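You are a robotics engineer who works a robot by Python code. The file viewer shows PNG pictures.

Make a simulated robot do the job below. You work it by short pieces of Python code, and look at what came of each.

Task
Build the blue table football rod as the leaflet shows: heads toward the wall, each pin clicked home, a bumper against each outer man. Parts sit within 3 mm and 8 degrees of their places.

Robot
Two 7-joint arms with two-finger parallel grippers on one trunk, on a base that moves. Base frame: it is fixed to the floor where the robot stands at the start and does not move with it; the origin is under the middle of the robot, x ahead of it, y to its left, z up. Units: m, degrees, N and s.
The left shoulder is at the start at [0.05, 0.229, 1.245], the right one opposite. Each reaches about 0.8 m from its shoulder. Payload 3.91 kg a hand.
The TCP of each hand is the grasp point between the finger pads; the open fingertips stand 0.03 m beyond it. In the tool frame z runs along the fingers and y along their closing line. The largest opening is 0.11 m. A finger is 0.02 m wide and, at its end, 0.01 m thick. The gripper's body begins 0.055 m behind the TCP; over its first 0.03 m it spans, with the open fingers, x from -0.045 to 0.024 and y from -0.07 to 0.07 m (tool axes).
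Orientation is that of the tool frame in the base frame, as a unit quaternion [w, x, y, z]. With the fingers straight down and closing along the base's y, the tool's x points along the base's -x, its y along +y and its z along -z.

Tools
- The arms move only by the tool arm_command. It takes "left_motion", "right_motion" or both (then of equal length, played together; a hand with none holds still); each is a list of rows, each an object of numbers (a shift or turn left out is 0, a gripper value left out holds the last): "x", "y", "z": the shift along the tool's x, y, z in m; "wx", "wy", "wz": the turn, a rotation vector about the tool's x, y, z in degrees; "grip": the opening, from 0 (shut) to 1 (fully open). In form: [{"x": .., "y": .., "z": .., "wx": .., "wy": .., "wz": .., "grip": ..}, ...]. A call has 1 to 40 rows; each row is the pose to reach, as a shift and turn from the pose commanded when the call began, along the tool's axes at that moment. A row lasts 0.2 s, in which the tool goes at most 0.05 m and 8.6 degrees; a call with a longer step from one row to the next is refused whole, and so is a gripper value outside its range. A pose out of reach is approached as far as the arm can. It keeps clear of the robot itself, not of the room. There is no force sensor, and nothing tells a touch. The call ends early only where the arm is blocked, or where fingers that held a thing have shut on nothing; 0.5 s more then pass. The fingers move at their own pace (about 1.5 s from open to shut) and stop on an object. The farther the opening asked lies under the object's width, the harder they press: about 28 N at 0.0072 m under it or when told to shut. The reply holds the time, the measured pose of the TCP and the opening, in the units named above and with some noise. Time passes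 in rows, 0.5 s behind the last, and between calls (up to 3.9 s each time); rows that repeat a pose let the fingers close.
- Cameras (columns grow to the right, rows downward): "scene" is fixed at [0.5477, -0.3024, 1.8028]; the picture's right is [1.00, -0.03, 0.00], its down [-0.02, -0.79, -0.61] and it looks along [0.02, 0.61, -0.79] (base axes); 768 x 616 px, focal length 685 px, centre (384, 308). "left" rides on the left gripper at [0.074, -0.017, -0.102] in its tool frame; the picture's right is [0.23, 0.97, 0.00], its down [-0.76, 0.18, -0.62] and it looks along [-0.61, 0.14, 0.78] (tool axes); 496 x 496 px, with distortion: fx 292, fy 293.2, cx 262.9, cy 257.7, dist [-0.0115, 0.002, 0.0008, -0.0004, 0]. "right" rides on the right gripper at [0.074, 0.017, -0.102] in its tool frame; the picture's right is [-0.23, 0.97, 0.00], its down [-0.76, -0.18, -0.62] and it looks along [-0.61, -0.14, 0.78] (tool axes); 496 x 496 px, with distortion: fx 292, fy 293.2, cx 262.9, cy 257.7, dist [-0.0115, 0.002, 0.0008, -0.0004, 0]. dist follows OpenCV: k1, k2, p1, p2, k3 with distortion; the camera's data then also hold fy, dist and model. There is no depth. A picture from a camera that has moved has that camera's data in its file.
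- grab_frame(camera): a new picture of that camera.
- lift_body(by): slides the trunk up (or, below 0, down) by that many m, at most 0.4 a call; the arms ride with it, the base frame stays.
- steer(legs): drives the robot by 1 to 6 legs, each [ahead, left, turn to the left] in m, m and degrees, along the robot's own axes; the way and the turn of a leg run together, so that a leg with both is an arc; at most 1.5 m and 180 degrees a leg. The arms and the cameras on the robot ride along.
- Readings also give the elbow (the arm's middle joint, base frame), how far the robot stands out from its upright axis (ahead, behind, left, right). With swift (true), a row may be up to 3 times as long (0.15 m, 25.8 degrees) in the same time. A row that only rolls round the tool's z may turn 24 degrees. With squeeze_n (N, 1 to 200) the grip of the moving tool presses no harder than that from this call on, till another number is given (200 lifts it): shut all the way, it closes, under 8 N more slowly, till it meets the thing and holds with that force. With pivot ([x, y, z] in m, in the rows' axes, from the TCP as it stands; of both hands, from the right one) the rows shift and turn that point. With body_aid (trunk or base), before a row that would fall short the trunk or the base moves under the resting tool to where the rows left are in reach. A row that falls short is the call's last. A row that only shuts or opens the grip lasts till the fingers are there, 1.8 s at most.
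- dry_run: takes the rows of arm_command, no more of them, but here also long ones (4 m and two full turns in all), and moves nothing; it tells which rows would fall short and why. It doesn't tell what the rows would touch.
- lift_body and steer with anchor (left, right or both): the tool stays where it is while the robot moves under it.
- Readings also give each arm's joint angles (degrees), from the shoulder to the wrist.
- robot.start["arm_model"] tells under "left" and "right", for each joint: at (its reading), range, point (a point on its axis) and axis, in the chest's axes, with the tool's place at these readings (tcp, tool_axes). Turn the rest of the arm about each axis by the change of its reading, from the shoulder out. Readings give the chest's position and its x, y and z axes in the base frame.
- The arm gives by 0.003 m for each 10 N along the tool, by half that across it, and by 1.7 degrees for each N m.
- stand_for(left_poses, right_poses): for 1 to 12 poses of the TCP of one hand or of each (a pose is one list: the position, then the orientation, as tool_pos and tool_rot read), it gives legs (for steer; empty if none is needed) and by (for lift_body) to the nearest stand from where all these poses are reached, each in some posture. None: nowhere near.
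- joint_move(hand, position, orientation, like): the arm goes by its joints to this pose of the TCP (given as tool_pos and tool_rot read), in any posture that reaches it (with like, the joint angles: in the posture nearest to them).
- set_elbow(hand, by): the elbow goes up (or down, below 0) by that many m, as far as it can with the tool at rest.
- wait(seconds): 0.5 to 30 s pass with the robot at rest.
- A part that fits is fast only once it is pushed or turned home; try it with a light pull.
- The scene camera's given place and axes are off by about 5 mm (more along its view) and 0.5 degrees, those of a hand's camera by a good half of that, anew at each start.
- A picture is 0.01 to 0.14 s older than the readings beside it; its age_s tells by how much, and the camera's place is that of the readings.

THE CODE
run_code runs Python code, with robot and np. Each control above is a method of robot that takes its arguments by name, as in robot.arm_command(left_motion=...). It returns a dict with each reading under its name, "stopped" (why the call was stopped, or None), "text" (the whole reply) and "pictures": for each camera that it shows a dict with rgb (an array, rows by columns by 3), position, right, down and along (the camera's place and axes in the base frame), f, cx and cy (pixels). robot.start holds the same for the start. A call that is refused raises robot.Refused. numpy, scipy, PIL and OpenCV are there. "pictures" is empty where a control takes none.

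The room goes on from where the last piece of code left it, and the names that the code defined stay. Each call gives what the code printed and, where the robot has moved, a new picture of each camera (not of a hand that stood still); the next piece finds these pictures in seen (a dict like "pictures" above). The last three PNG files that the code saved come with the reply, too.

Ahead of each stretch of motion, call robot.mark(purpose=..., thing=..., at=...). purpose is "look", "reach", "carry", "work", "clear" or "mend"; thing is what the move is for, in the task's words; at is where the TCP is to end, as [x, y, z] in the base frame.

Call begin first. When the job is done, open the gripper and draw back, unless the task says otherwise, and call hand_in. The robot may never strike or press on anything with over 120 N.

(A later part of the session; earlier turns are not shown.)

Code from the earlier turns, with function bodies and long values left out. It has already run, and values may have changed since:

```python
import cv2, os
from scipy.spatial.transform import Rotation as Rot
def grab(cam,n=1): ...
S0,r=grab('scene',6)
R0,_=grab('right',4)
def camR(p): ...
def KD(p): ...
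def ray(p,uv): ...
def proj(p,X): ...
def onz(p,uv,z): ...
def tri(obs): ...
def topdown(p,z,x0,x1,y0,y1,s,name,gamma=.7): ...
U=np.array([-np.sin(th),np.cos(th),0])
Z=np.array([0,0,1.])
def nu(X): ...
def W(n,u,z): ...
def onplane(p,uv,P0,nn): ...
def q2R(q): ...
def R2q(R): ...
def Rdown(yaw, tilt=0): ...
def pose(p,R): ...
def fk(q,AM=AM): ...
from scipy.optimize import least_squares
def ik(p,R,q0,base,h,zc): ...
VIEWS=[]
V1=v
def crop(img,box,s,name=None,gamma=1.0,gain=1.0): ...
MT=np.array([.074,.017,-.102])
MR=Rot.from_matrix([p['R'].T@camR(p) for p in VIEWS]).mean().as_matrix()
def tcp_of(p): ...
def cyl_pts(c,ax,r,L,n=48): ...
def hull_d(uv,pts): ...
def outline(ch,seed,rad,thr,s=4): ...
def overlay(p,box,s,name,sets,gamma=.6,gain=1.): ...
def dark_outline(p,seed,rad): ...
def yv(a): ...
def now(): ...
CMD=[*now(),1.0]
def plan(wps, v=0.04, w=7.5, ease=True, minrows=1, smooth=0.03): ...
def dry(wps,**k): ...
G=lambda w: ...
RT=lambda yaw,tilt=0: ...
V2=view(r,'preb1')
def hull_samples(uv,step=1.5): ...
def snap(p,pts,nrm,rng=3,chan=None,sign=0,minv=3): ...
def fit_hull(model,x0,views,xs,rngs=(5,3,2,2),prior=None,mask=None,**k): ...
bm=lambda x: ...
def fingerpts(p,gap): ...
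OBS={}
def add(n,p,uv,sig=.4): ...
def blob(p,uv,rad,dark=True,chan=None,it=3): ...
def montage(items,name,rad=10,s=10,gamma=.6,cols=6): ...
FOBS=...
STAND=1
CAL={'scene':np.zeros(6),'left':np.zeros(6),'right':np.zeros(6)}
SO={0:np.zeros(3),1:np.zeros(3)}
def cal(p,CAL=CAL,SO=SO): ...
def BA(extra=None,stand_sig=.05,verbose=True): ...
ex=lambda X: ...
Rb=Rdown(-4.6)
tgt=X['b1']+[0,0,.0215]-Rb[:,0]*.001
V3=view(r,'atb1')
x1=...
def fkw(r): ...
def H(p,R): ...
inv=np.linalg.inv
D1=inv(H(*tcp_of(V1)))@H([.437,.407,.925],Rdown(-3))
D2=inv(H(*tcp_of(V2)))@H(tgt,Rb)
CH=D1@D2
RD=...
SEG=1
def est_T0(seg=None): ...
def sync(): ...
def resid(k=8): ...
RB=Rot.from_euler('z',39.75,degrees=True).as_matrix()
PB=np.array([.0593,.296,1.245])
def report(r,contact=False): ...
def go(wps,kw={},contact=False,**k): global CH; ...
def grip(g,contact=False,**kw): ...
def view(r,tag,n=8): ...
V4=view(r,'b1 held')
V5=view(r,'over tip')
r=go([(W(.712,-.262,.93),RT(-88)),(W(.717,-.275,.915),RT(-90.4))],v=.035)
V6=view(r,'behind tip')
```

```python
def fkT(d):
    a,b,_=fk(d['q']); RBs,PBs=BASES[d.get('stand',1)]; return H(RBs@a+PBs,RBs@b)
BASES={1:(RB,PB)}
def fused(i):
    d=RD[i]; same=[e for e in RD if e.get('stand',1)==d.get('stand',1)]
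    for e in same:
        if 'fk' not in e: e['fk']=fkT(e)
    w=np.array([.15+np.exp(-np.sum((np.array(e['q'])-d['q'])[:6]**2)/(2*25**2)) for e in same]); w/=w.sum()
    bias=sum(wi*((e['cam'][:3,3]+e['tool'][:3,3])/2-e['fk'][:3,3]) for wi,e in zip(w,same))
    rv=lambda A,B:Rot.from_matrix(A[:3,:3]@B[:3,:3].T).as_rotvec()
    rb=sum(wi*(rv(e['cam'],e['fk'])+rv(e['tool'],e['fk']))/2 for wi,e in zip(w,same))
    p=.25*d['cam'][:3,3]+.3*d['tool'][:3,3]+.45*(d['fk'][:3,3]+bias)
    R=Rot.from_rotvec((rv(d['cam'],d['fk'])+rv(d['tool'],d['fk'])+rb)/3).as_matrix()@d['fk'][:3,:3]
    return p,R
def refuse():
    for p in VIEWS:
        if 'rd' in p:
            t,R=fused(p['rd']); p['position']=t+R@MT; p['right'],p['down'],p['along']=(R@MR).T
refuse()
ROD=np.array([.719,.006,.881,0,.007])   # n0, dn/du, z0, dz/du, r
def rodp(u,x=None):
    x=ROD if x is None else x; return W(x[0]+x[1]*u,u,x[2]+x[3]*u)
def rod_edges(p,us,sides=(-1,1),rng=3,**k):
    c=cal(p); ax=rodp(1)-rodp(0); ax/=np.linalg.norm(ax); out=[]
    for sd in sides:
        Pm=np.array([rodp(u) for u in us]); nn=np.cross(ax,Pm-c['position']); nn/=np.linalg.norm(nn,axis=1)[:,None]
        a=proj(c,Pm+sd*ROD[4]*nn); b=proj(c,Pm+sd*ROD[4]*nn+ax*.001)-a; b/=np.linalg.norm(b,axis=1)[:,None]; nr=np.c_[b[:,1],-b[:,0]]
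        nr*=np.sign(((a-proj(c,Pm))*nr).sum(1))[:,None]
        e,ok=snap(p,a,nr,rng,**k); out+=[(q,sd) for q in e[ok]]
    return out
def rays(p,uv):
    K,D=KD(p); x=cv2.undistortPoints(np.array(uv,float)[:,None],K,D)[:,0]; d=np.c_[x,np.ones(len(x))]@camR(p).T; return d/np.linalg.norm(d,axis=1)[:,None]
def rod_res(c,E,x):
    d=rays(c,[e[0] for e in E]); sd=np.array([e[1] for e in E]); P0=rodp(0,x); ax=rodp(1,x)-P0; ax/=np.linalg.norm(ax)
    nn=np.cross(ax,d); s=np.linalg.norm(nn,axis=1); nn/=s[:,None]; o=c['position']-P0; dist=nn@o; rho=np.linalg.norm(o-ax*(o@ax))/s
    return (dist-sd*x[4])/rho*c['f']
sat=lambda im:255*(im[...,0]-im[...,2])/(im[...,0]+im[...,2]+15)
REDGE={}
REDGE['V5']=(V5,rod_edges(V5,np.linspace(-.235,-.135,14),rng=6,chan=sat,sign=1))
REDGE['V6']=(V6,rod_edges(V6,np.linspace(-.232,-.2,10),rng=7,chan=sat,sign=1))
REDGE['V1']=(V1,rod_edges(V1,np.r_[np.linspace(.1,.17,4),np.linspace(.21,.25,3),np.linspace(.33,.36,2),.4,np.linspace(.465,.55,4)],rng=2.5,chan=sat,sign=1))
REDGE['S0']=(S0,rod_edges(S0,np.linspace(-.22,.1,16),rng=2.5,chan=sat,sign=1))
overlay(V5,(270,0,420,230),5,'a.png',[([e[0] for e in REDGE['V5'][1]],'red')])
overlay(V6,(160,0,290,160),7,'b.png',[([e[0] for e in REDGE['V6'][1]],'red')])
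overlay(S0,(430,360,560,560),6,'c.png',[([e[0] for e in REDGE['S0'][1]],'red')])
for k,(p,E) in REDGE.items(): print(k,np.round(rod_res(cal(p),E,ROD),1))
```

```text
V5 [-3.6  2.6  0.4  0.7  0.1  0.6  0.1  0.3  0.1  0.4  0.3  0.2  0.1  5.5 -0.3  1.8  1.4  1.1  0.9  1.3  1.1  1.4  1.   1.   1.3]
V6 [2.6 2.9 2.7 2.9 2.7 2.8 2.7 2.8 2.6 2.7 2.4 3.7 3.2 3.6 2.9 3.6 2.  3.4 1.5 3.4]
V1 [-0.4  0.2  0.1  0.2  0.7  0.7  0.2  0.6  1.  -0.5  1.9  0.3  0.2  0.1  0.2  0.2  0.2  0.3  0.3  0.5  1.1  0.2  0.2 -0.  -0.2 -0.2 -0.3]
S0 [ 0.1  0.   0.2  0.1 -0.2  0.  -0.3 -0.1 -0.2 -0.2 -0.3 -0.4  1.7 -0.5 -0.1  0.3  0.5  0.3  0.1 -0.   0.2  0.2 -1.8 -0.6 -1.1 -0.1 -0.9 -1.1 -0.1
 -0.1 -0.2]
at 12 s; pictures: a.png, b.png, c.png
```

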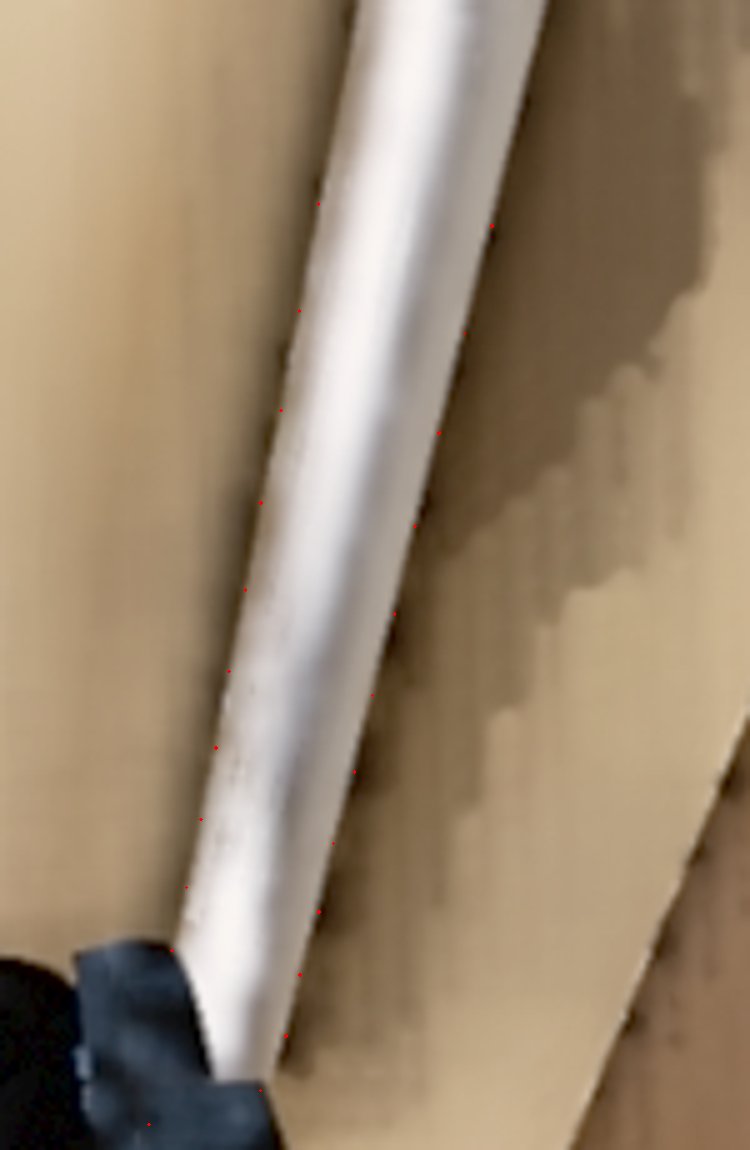

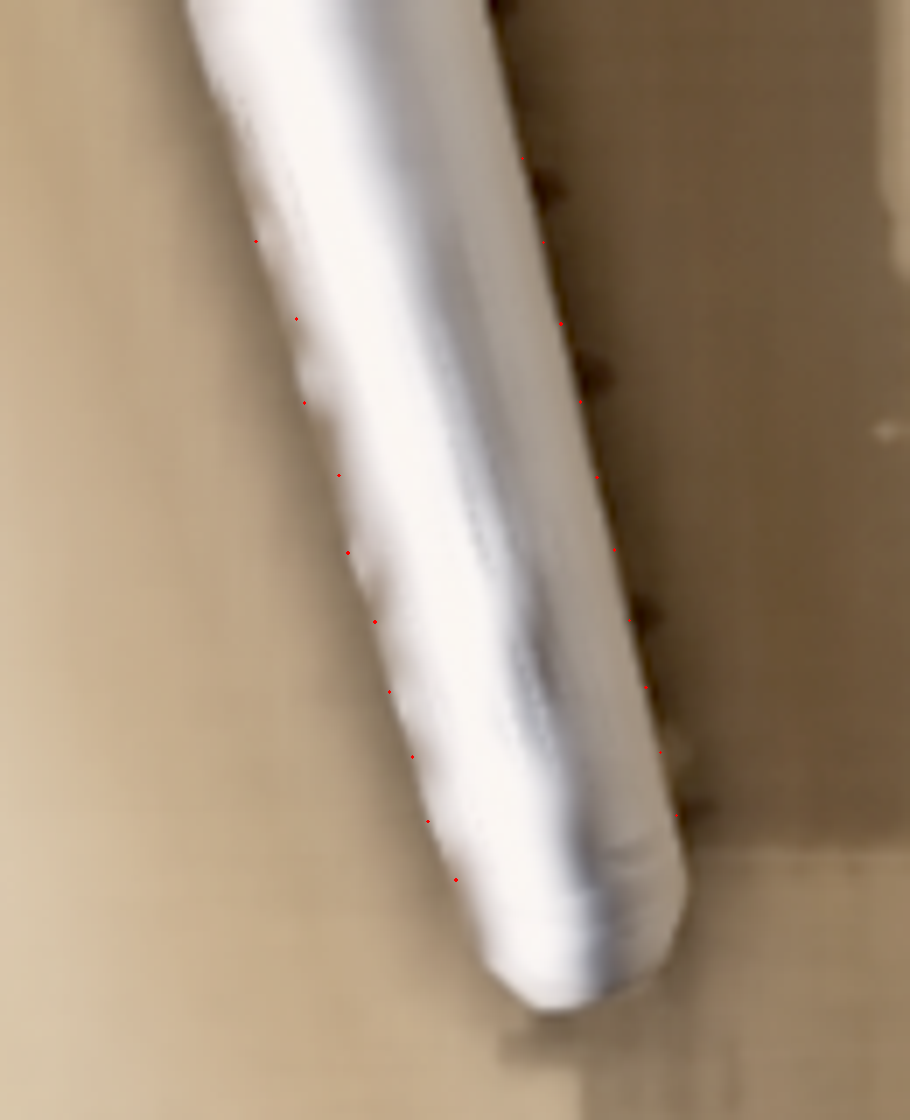

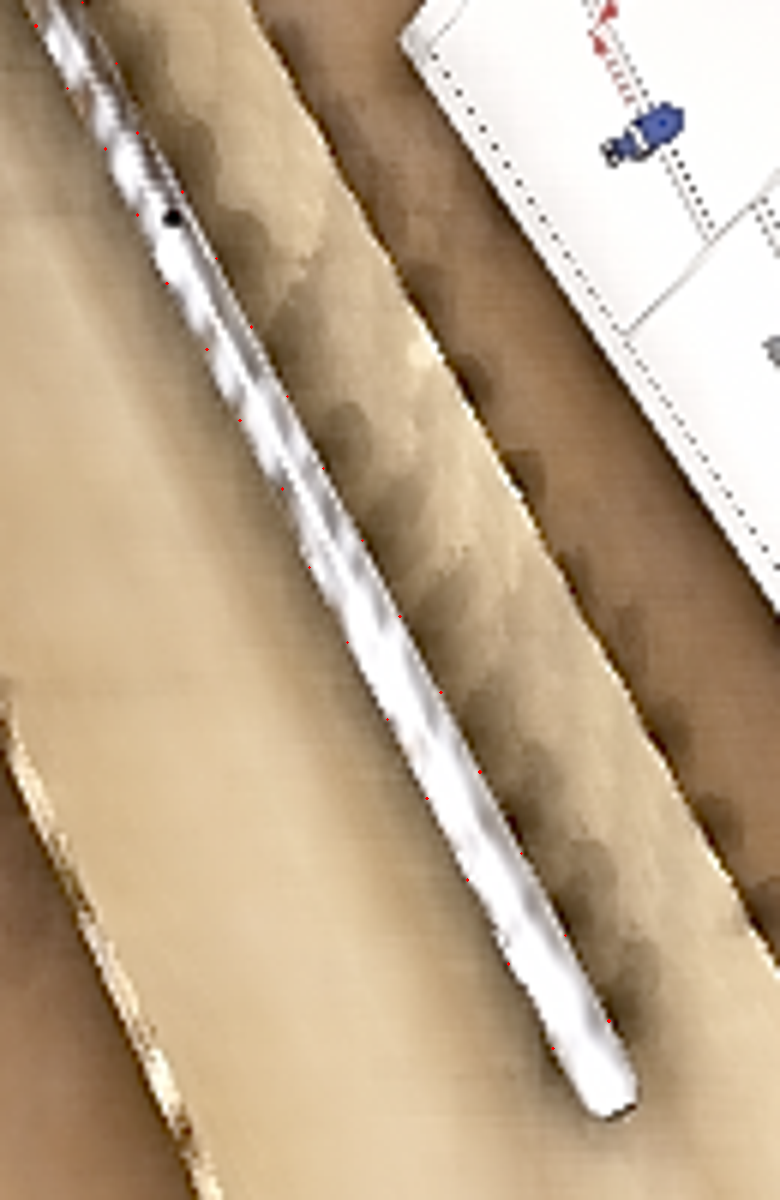

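```python
add('b1',V3,proj(cal({**V3,'position':RD[2]['cam'][:3,3]+RD[2]['cam'][:3,:3]@MT,**dict(zip(('right','down','along'),(RD[2]['cam'][:3,:3]@MR).T))}),x1[:3]),.3)
TIP=[(V6,(243.1,143.1),.0045),(S0,(532,545),-.0045)]; UT=-.238
PV={}
def fastproj(pos,R,p,X):
    c=(X-pos)@R; x=c[...,0]/c[...,2]; y=c[...,1]/c[...,2]
    if 'dist' in p:
        k1,k2,p1,p2,_=p['dist']; r2=x*x+y*y; g=1+k1*r2+k2*r2*r2; x,y=x*g+2*p1*x*y+p2*(r2+2*x*x),y*g+p1*(r2+2*y*y)+2*p2*x*y
    return np.stack([x*p['f']+p['cx'],y*p.get('fy',p['f'])+p['cy']],-1)
def proj(p,X): return fastproj(p['position'],np.array([p['right'],p['down'],p['along']]).T,p,np.array(X,float))
def cal(p,CAL=CAL,SO=SO,PV=PV):
    q=dict(p); d=CAL[p['cam']]; R=camR(p); pos=p['position']+R@d[:3]/1000; R=R@cv2.Rodrigues(np.radians(d[3:]))[0]
    v=PV.get(p.get('tag'))
    if v is not None: pos=pos+v[:3]/1000; R=cv2.Rodrigues(np.radians(v[3:]))[0]@R
    s=SO.get(p['stand'],np.zeros(3))
    if np.any(s):
        Rz=cv2.Rodrigues(np.radians([0,0,s[2]]))[0]; c=np.array([.6,.3,0]); pos=Rz@(pos-c)+c+np.r_[s[:2],0]/1000; R=Rz@R
    q['position']=pos;q['right'],q['down'],q['along']=R.T; return q
def toolcam(p,C=CAL):
    q=dict(p);q['position']=MT;q['right'],q['down'],q['along']=MR.T; return cal(q,C,{},{})
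def truetcp(p):
    a=cal(p);b=toolcam(p); R=camR(a)@camR(b).T; return a['position']-R@b['position'],R
PT={}
def BA(extra=None,stand_sig=1.,verbose=True):
    global UT,ROD
    names=[n for n in OBS if len(OBS[n])>1 or n=='h3']; X0=np.array([tri([(cal(p),uv) for p,uv,_ in OBS[n]])[0] if len(OBS[n])>1 else onz(cal(OBS[n][0][0]),OBS[n][0][1],.888) for n in names])*1000
    ns=len(SO)-1
    views={id(p):p for n in names for p,_,_ in OBS[n]}; views.update({id(o[0]):o[0] for o in list(REDGE.values())+TIP})
    tags=[p['tag'] for p in views.values() if p['cam']=='right']; a=27+3*ns; b=a+6*len(tags)
    x0=np.r_[CAL['scene'],CAL['left'],CAL['right'],.7,9.7,30,ROD*1000,UT*1000,np.concatenate([SO[i+1] for i in range(ns)]),np.concatenate([PV.get(t,np.zeros(6)) for t in tags]),X0.ravel()]
    def un(x):
        C={'scene':x[:6],'left':x[6:12],'right':x[12:18]}; S={0:np.zeros(3),**{i+1:x[27+3*i:30+3*i] for i in range(ns)}}
        return C,S,dict(zip(tags,x[a:b].reshape(-1,6))),dict(zip(names,x[b:].reshape(-1,3)/1000)),x[21:26]/1000,x[26]/1000
    def f(x,pr=False):
        C,S,V,X,rod,ut=un(x); cv={k:cal(p,C,S,V) for k,p in views.items()}; out=[]
        for n in names:
            e=[proj(cv[id(p)],X[n])-uv for p,uv,sg in OBS[n]]; out+=[q/o[2] for q,o in zip(e,OBS[n])]
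            if pr: print(n,nu(X[n]),' '.join(str(np.round(q,1)) for q in e))
            if n in('h1','h2','h3'): out.append(nu(X[n]-rodp(X[n]@U,rod)-Z*rod[4])[[0,2]]/.0003)
        tc=toolcam(V1,C)
        for p,uv,(sx,sy),g in FOBS: out.append((proj(tc,[sx*x[19]/1000,sy*(g/2+x[18]/1000),x[20]/1000])-uv)/.6)
        for k,(p,E) in REDGE.items():
            e=rod_res(cv[id(p)],E,rod); out.append(e/.7)
            if pr: print(k,np.round(np.median(e),2),np.round(np.median(abs(e)),2),end='; ')
        for p,uv,dz in TIP:
            e=proj(cv[id(p)],rodp(ut,rod)+Z*dz)-uv; out.append(e/.8)
            if pr: print('tip',np.round(e,1),end='')
        out+=[C['scene']/[4,4,7,.4,.4,.4],C['left']/[2.5,2.5,3.5,.25,.25,.25],C['right']/[2.5,2.5,3.5,.25,.25,.25],(x[18:21]-[.5,10,30])/[1,.5,.7],[rod[3]/.001]]
        out+=[S[i+1]/[stand_sig,stand_sig,stand_sig/15] for i in range(ns)]
        out+=[V[t]/np.array([.4,.4,.4,.04,.04,.04])/(2 if t=='start' else 1) for t in tags]
        if extra: out.append(extra(X))
        return np.concatenate(out)
    s=least_squares(f,x0,loss='soft_l1',f_scale=1.5,max_nfev=20); C,S,V,X,rod,ut=un(s.x)
    if verbose: f(s.x,True)
    sd=np.sqrt(np.diag(np.linalg.inv(s.jac.T@s.jac)))
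    print('\ncost',s.cost,C['right'],s.x[18:21],S); print('sd right',sd[12:18],'tool-frame shift',MR@C['right'][:3]); print('rod',s.x[21:27],sd[21:27])
    if verbose: print({t:np.round(nu(V[t][:3]),1).tolist() for t in tags})
    CAL.update(C);SO.update(S);PV.update(V);PT.update(X);ROD=rod;UT=ut
BA(ex)
tc=toolcam(V6)
xb,E1,res=fit_hull(lambda x:cyl_pts(x[:3],np.array([1.,0,0]),x[3],x[4]),[-.001,0,.0205,.0134,.0217],[tc],[.001]*5,rngs=(3,2,2),mask=lambda p,a:((a[:,1]<203)&(a[:,0]>236)&(a[:,0]<282))|((a[:,1]>250)&(a[:,0]>244)&(a[:,0]<286)),prior=lambda y:[(y[2]-.0205)*1e4]); print(xb,res)
overlay(V6,(210,170,320,280),8,'a.png',[(E1[0],'red'),(proj(tc,cyl_pts(xb[:3],np.array([1.,0,0]),xb[3],xb[4])),'lime')],gamma=.45)
t,R=truetcp(V4); print('bumper in tool',R.T@(PT['b1']-t)); t,R=truetcp(V6); print(nu(t)); resid()
```

```text
b1 [0.5446 0.2452 0.8608] [0. 0.] [0.  0.1] [ 0.1 -0.2] [0.  0.1] [-0. -0.]
b2 [0.5303 0.4416 0.8607] [-0.  0.] [ 0.  -0.4] [ 0.1 -0.3]
m1h [ 0.5196 -0.0112  0.8744] [ 0.1 -0.1] [-0. -0.] [-0.  -0.1]
h1 [0.7217 0.3754 0.8884] [ 0.2 -0.1] [-0.   0.1]
h2 [0.7204 0.1901 0.8885] [-0.1 -0.1] [-0.1 -0. ]
h3 [0.7189 0.0052 0.8886] [-0.  0.]
sA [0.7042 0.4346 0.9033] [ 0.1 -0.1] [-0.1  0. ] [ 0.  -0.1]
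sB [0.7422 0.4344 0.9033] [-0.  -0.1] [-0. -0.]
sC [0.7051 0.5817 0.9033] [0.  0.1] [0.1 0. ] [-0. -0.]
V5 -0.01 0.29; V6 0.07 0.16; V1 -0.04 0.23; S0 -0.05 0.19; tip [ 1.3 -0.5]tip [0.4 0.5]
cost 48.36949487386261 [ 0.8405 -0.5517  2.0996 -0.1731 -0.0681  0.0461] [ 0.7948  9.6623 30.082 ] {0: array([0., 0., 0.]), 1: array([0.3869, 0.0145, 0.0078])}
sd right [0.3879 0.5831 1.0915 0.1453 0.1282 0.0754] tool-frame shift [-1.0467  0.6212  1.9843]
rod [ 718.8347    7.8516  881.5393   -0.6655    7.1013 -239.5863] [1.0328 1.9403 1.311  0.9926 0.0718 1.1026]
{'stand1': [-0.0, 0.0, 0.1], 'preb1': [0.2, -0.1, 0.1], 'atb1': [-0.1, -0.0, -0.0], 'start': [-0.1, -0.0, -0.1], 'over tip': [-0.3, 0.0, -0.2], 'behind tip': [0.2, 0.1, 0.0]}
[-0.001  -0.0001  0.0205  0.0129  0.0219] 0.08916909231638215
bumper in tool [-0.0005  0.0007  0.0202]
[ 0.7156 -0.2755  0.9141]
[0.5372 0.4228 1.0949] cam [0.3 0.7 0.5] tool [-0.2  0.   1.2] fk [ 0.  -0.7 -0.3] rot [-0.06  0.   -0.05] [-0.06  0.03 -0.07]
[0.5464 0.2402 0.9243] cam [1.7 0.8 0.7] tool [0.8 0.4 1.7] fk [ 0.9 -0.4  0.9] rot [ 0.    0.05 -0.22] [ 0.05 -0.04 -0.26]
[0.5439 0.2444 0.8809] cam [-1.5  0.1 -0.4] tool [-0.4  1.  -0.5] fk [-0.  -0.6 -0.6] rot [-0.1   0.09  0.23] [-0.04 -0.06  0.25]
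[0.5439 0.2444 0.8809] cam [-1.1 -0.3  0.8] tool [ 0.4  1.3 -0.7] fk [-0.3 -0.6  0.2] rot [-0.09  0.07  0.17] [-0.04 -0.06  0.25]
[ 0.6847 -0.2056  0.9343] cam [ 1.2 -1.5 -0.8] tool [ 1.8 -1.6 -0.6] fk [ 0.9 -1.7 -0.5] rot [ 0.08 -0.06  0.02] [ 0.05 -0.07  0.12]
[ 0.7163 -0.2752  0.9149] cam [-2.1 -0.6 -0.9] tool [-1.  -0.3 -1.1] fk [-0.8 -0.5 -0.3] rot [-0.14 -0.03 -0.04] [-0.18 -0.13 -0.19]
at 12 s; pictures: a.png
```

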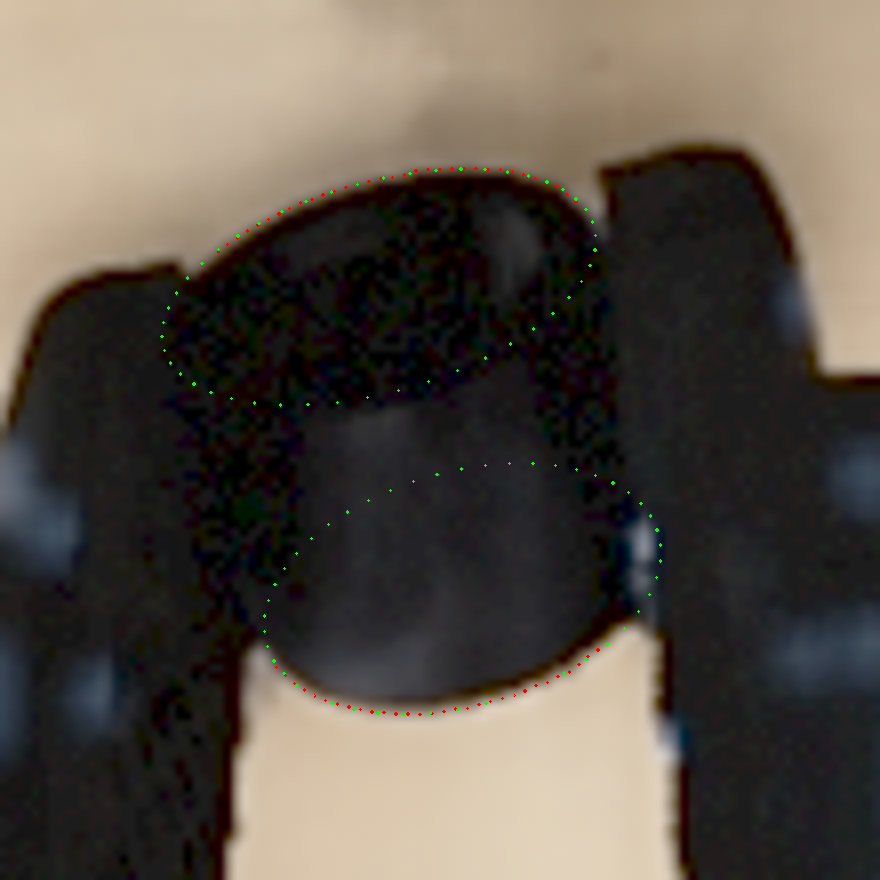

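```python
sync()
YR=-np.degrees(ROD[1])
r=go([(rodp(-.268)+Z*.0207,RT(-90+YR)),(rodp(-.2545)+Z*.0205,)],v=.012)
V7=view(r,'at tip'); refuse()
REDGE['V7']=(V7,rod_edges(V7,np.linspace(-.232,-.18,14),rng=6,chan=sat,sign=1)); print(np.round(rod_res(cal(V7),REDGE['V7'][1],ROD),1))
t,R=truetcp(V7); b=t+R@[.01,0,.0203]; print('bore - rod',nu(b-rodp(b@U))*1000,b@U)
def ring(c,ax,r,n=40): return cyl_pts(np.array(c,float),np.array(ax,float),r,0,n)[:n]
overlay(V7,(190,130,330,280),7,'a.png',[(proj(cal(V7),ring(rodp(UT),U,.0045)),'red'),(proj(toolcam(V7),ring([.01,0,.0203],[1,0,0],.0075)),'lime')],gamma=.5)
```

```text
t 13.0 stopped None gap 0.0244 q [57.4, 80.1, -82.8, 53.8, 101.1, -66.9, 82.1] elbow [ 0.4427 -0.1955  1.2076] chest [0.0593, 0.2959, 1.2448] [-0.465, 0.038]
[ 0.7167 -0.2547  0.9022] cam [-0.2 -0.8  1.3] tool [-0.3 -1.5  0.3] fk [-0.5 -2.   0.8] rot [0.24 0.19 0.02] [ 0.17  0.11 -0.03]
[-1.  -1.2 -0.9 -1.  -1.1 -1.1 -1.1 -0.9 -1.3 -1.1 -1.2 -1.  -1.1 -1.2 -1.  -0.5 -0.6 -0.5 -0.7 -0.5 -0.6 -1.4 -0.6 -1.4 -1.2 -2.8 -1.6 -0.6]
bore - rod [-0.1195  0.      0.9372] -0.2460289739774628
at 13 s; pictures: scene, right, a.png
```

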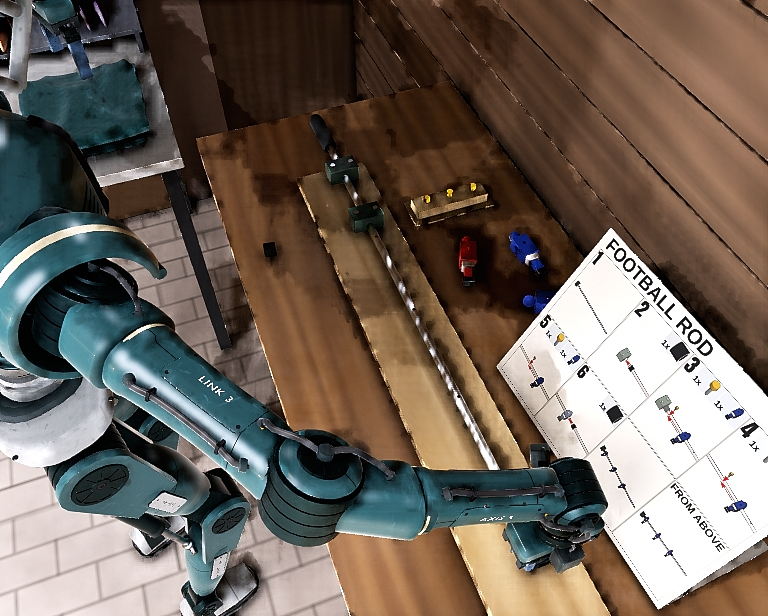

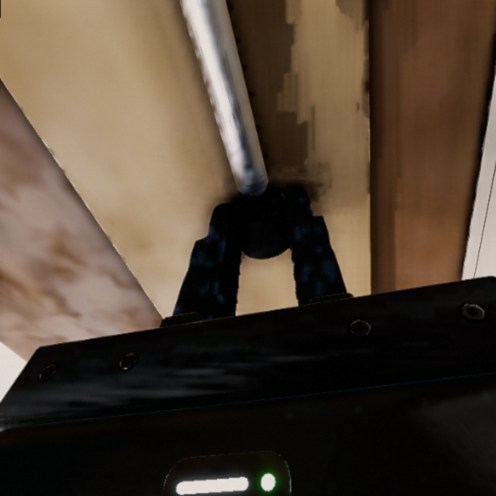

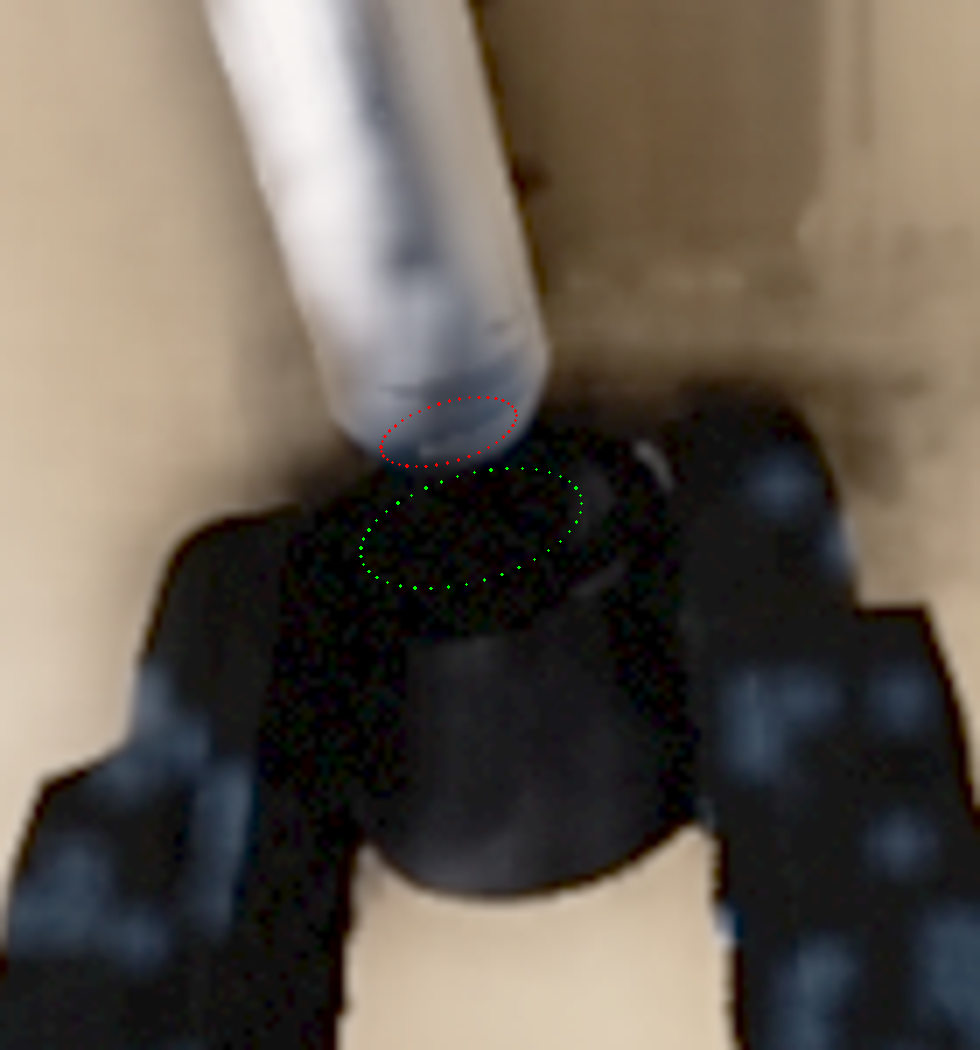

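```python
sync()
robot.mark(purpose='work',thing='bumper',at=list(rodp(.385)+Z*.02))
r=go([(rodp(-.249)+Z*.02,),(rodp(-.236)+Z*.02,)],v=.005)
V8=view(r,'on tip'); refuse()
E=rod_edges(V8,np.linspace(-.22,-.165,12),rng=6,chan=sat,sign=1); print(np.round(rod_res(cal(V8),E,ROD),1))
t,R=truetcp(V8); b=t+R@[.01,0,.0203]; print('bore - rod',nu(b-rodp(b@U))*1000,b@U)
overlay(V8,(190,130,330,280),7,'a.png',[(proj(toolcam(V8),cyl_pts(xb[:3],np.array([1.,0,0]),xb[3],xb[4])),'lime')],gamma=.5)
```

```text
t 14.3 stopped None gap 0.0244 q [57.4, 80.7, -82.8, 58.5, 99.1, -66.2, 86.7] elbow [ 0.4456 -0.1961  1.2083] chest [0.0592, 0.2964, 1.2448] [-0.465, 0.038]
[ 0.7169 -0.2361  0.9015] cam [ 0.2 -0.7 -0.8] tool [-0.3 -0.8 -1.1] fk [-0.8 -2.1 -0.6] rot [-0.05  0.13 -0.09] [-0.08  0.06 -0.02]
[-0.1 -0.6 -0.6 -0.6 -0.6 -0.7 -0.6 -0.8 -0.7 -1.  -0.7 -0.8  0.3 -0.1 -2.6 -0.6 -0.4 -0.6 -0.5 -2.9 -0.9 -1.3 -1.3 -2.4]
bore - rod [ 0.0109  0.     -1.3973] -0.2272829727145717
at 14 s; pictures: scene, right, a.png
```

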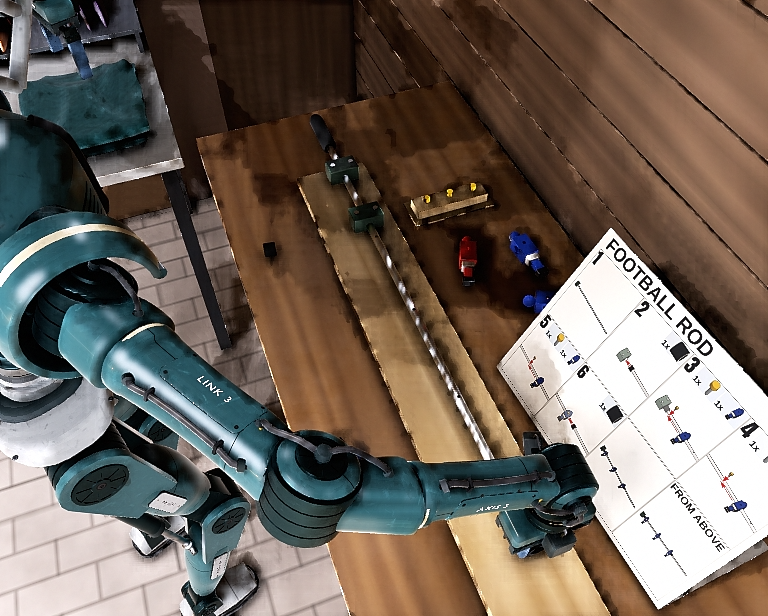

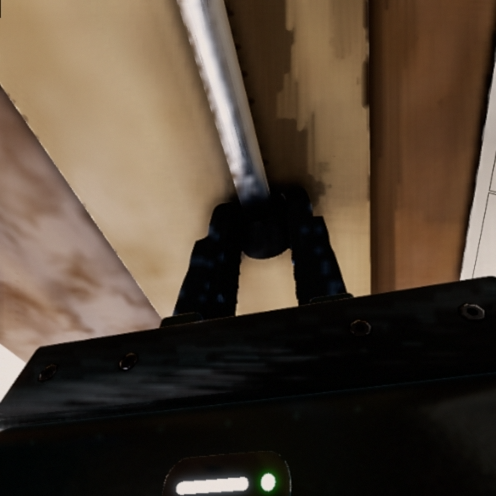

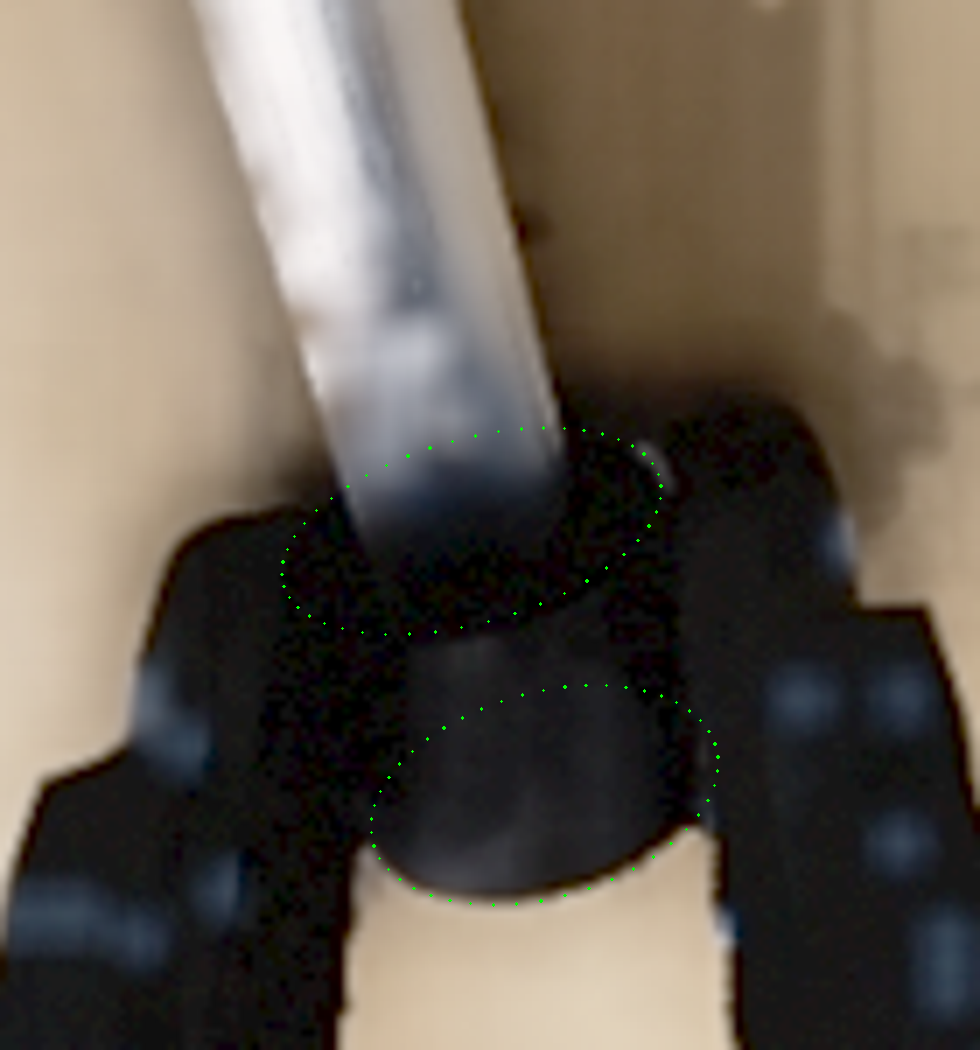

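```python
REDGE['V8']=(V8,E)
sync()
r=go([(rodp(-.21)+Z*.0205,None,None,.01),(rodp(-.035)+Z*.0205,)],v=.025)
V9=view(r,'near h3'); refuse()
E=rod_edges(V9,np.linspace(-.018,.035,12),rng=6,chan=sat,sign=1); print(np.round(rod_res(cal(V9),E,ROD),1))
t,R=truetcp(V9); b=t+R@[.01,0,.0203]; print('bore - rod',nu(b-rodp(b@U))*1000,b@U)
overlay(V9,(160,60,360,330),4,'a.png',[(proj(toolcam(V9),cyl_pts(xb[:3],np.array([1.,0,0]),xb[3],xb[4])),'lime'),(proj(cal(V9),ring(PT['h3'],Z,.003)),'red')],gamma=.6)
```

```text
t 16.9 stopped None gap 0.0244 q [64.2, 73.5, -85.4, 86.3, 83.5, -69.6, 124.9] elbow [ 0.4721 -0.1768  1.1997] chest [0.0601, 0.296, 1.2439] [-0.465, 0.038]
[ 0.7184 -0.035   0.9019] cam [-2.   0.4 -1. ] tool [ 0.2  0.  -1.5] fk [-1.5 -0.9  0.5] rot [-0.12  0.05 -0.12] [-0.19 -0.17 -0.17]
[ 0.4 -0.1 -0.2 -0.1 -0.3 -0.2 -0.2 -0.2 -0.3 -0.2 -0.1 -0.3  0.9  0.5  0.4 -0.2  0.3 -0.  -0.3  0.4  0.3 -0.7 -0.2  0.1]
bore - rod [-0.6757 -0.     -0.6898] -0.02512455246821707
at 17 s; pictures: scene, right, a.png
```

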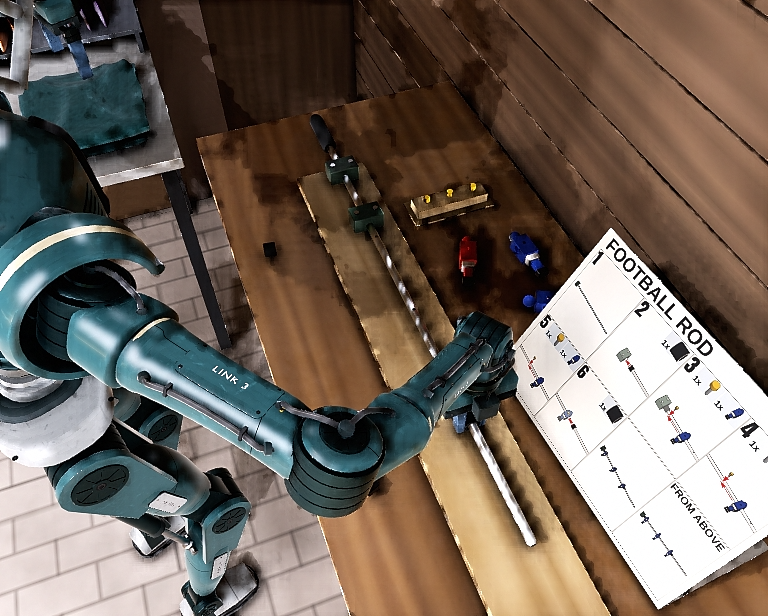

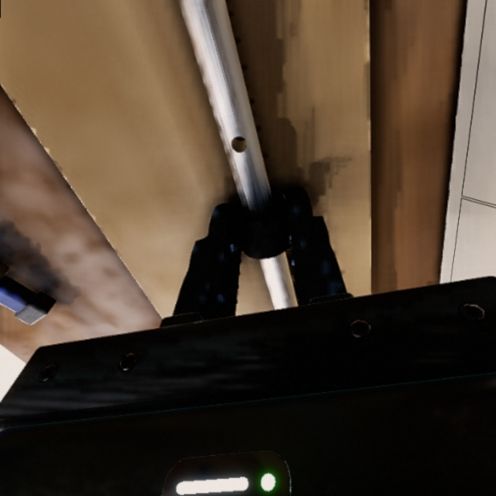

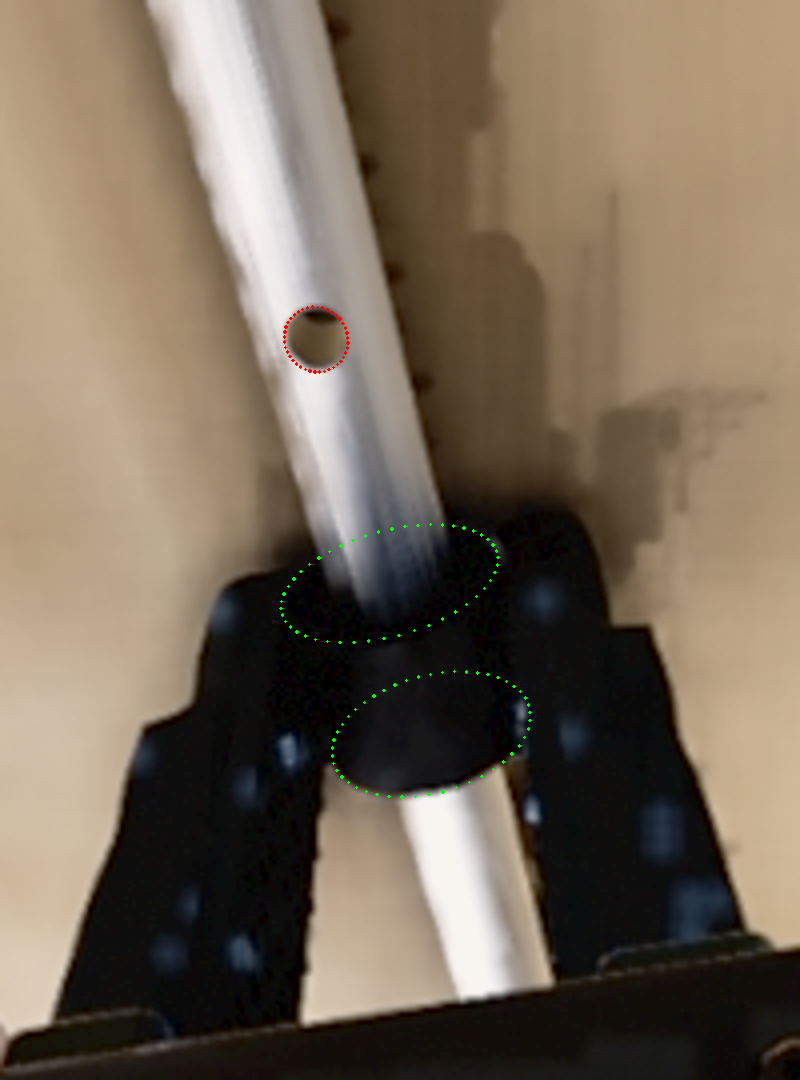

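```python
REDGE['V9']=(V9,E); add('h3',V9,(238.5,144.2),.4)
sync()
w=[(rodp(.335)+Z*.0205,)]
dry(w+[(rodp(.405)+Z*.0205,)],v=.03)
r=go(w,v=.03)
V10=view(r,'near h1'); refuse()
E=rod_edges(V10,np.linspace(.353,.405,12),rng=6,chan=sat,sign=1); print(np.round(rod_res(cal(V10),E,ROD),1))
t,R=truetcp(V10); b=t+R@[.01,0,.0203]; print('bore - rod',nu(b-rodp(b@U))*1000,b@U)
overlay(V10,(120,0,360,330),4,'a.png',[(proj(toolcam(V9),cyl_pts(xb[:3],np.array([1.,0,0]),xb[3],xb[4])),'lime'),(proj(cal(V10),ring(PT['h1'],Z,.003)),'red')],gamma=.6)
```

```text
16 every row is in reach
t 20.1 stopped None gap 0.0244 q [70.3, 20.4, -84.7, 63.5, 74.3, -80.3, 154.6] elbow [0.575  0.0782 1.1491] chest [0.0585, 0.297, 1.2441] [-0.465, 0.038]
[0.7213 0.3351 0.9019] cam [-1.2  0.9  0.9] tool [-0.5  0.7 -1.6] fk [-1.   0.  -1.2] rot [0.2  0.   0.08] [ 0.15 -0.06 -0.08]
[ 0.4  5.7  0.6  0.5  0.5  0.6  0.6  0.5  0.3  0.6  0.4  0.4 -0.   0.2  0.4  0.4 -0.1 -0.   0.2 -0.  -0.   0.1  0.1  0.1]
bore - rod [-0.6638  0.     -0.3739] 0.34589443358486144
at 20 s; pictures: scene, right, a.png
```

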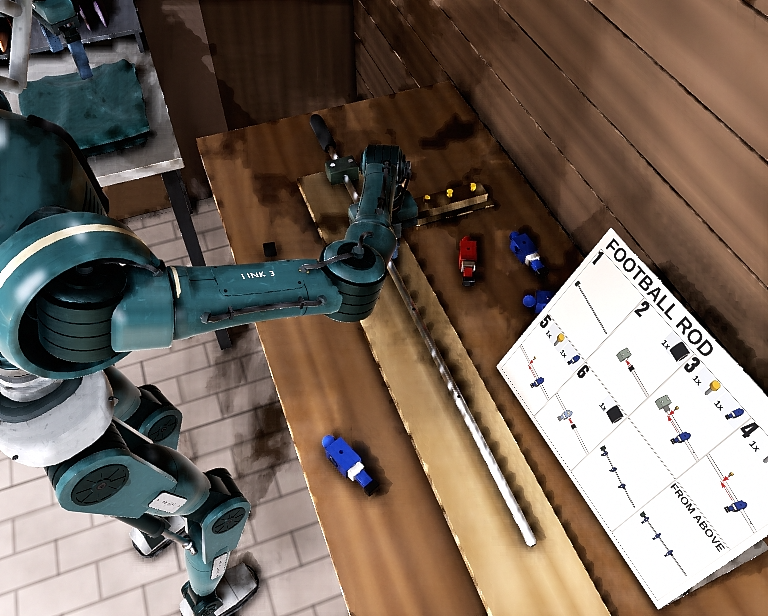

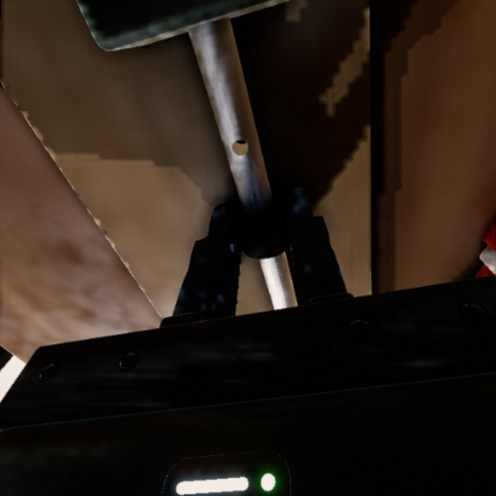

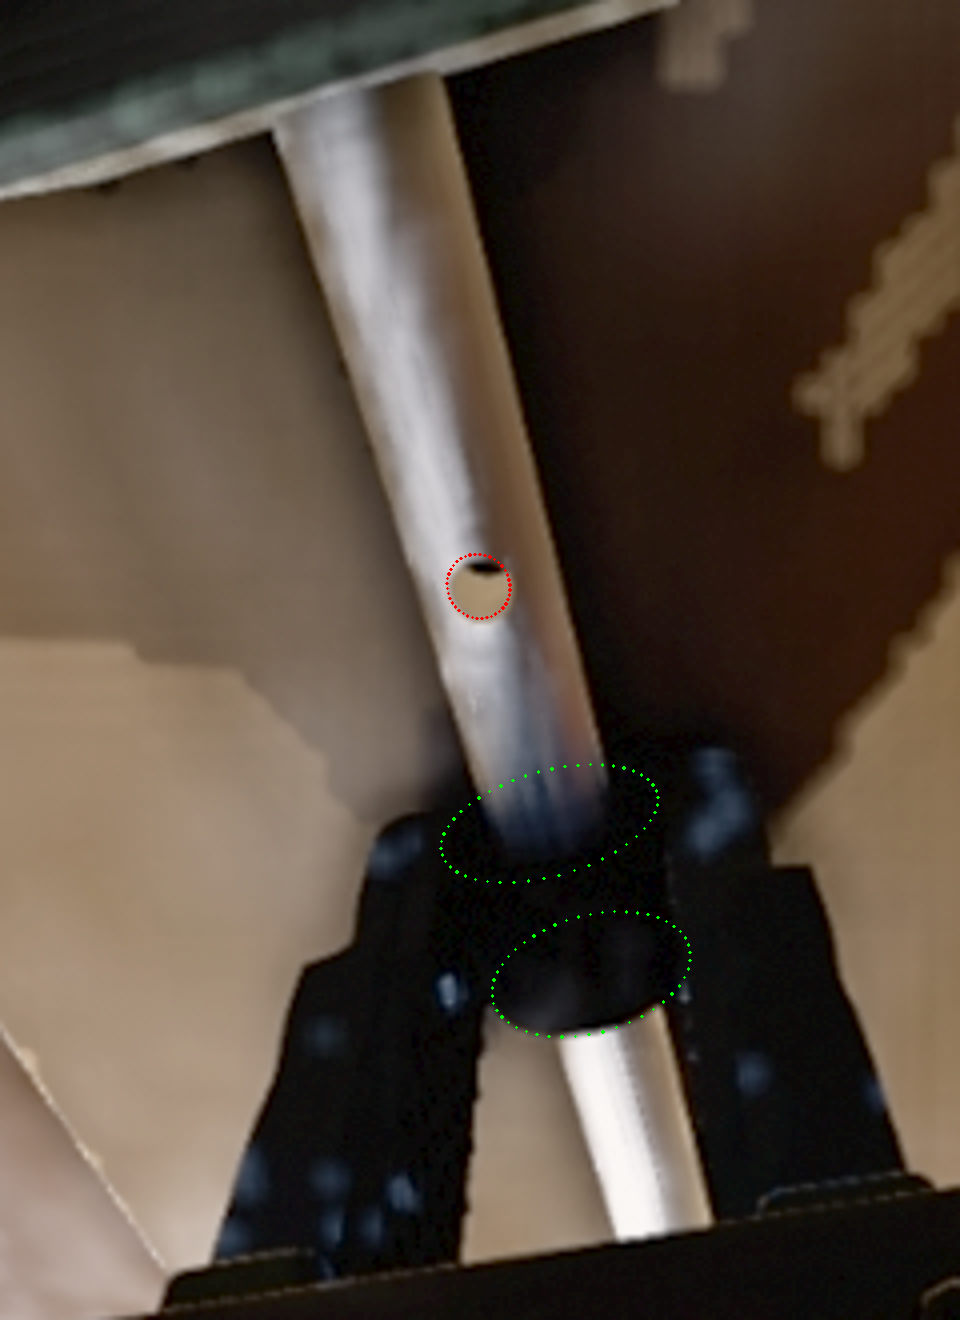

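```python
REDGE['V10']=(V10,E); add('h1',V10,(239.7,147.2),.4)
BA(ex,verbose=False)
print('h',nu(PT['h1']),nu(PT['h2']),nu(PT['h3']))
for uv in [(120,49.5),(188,31.5),(230,18.5),(287,1)]: print(nu(onz(cal(V10),uv,.899)))
crop(R0['rgb'],(336,110,446,220),10,'a.png',.6); crop(S0['rgb'],(312,425,392,505),13,'b.png',.7)
```

```text
cost 75.57461697000466 [ 0.542  -0.3487  1.7453 -0.1112  0.0352 -0.0057] [ 0.9009  9.6906 30.1102] {0: array([0., 0., 0.]), 1: array([0.1876, 0.1122, 0.0007])}
sd right [0.3511 0.5503 1.023  0.1263 0.1101 0.0655] tool-frame shift [-0.9182  0.3442  1.5811]
rod [ 718.6727    7.4247  881.6545   -1.0872    7.0976 -239.0799] [0.881  1.2994 0.9939 0.9621 0.0504 1.0545]
h [0.7216 0.3754 0.8884] [0.7201 0.1906 0.8885] [0.7187 0.0056 0.8887]
[0.6974 0.4134 0.899 ]
[0.7182 0.4126 0.899 ]
[0.7305 0.4126 0.899 ]
[0.7463 0.4125 0.899 ]
at 20 s; pictures: a.png, b.png
```

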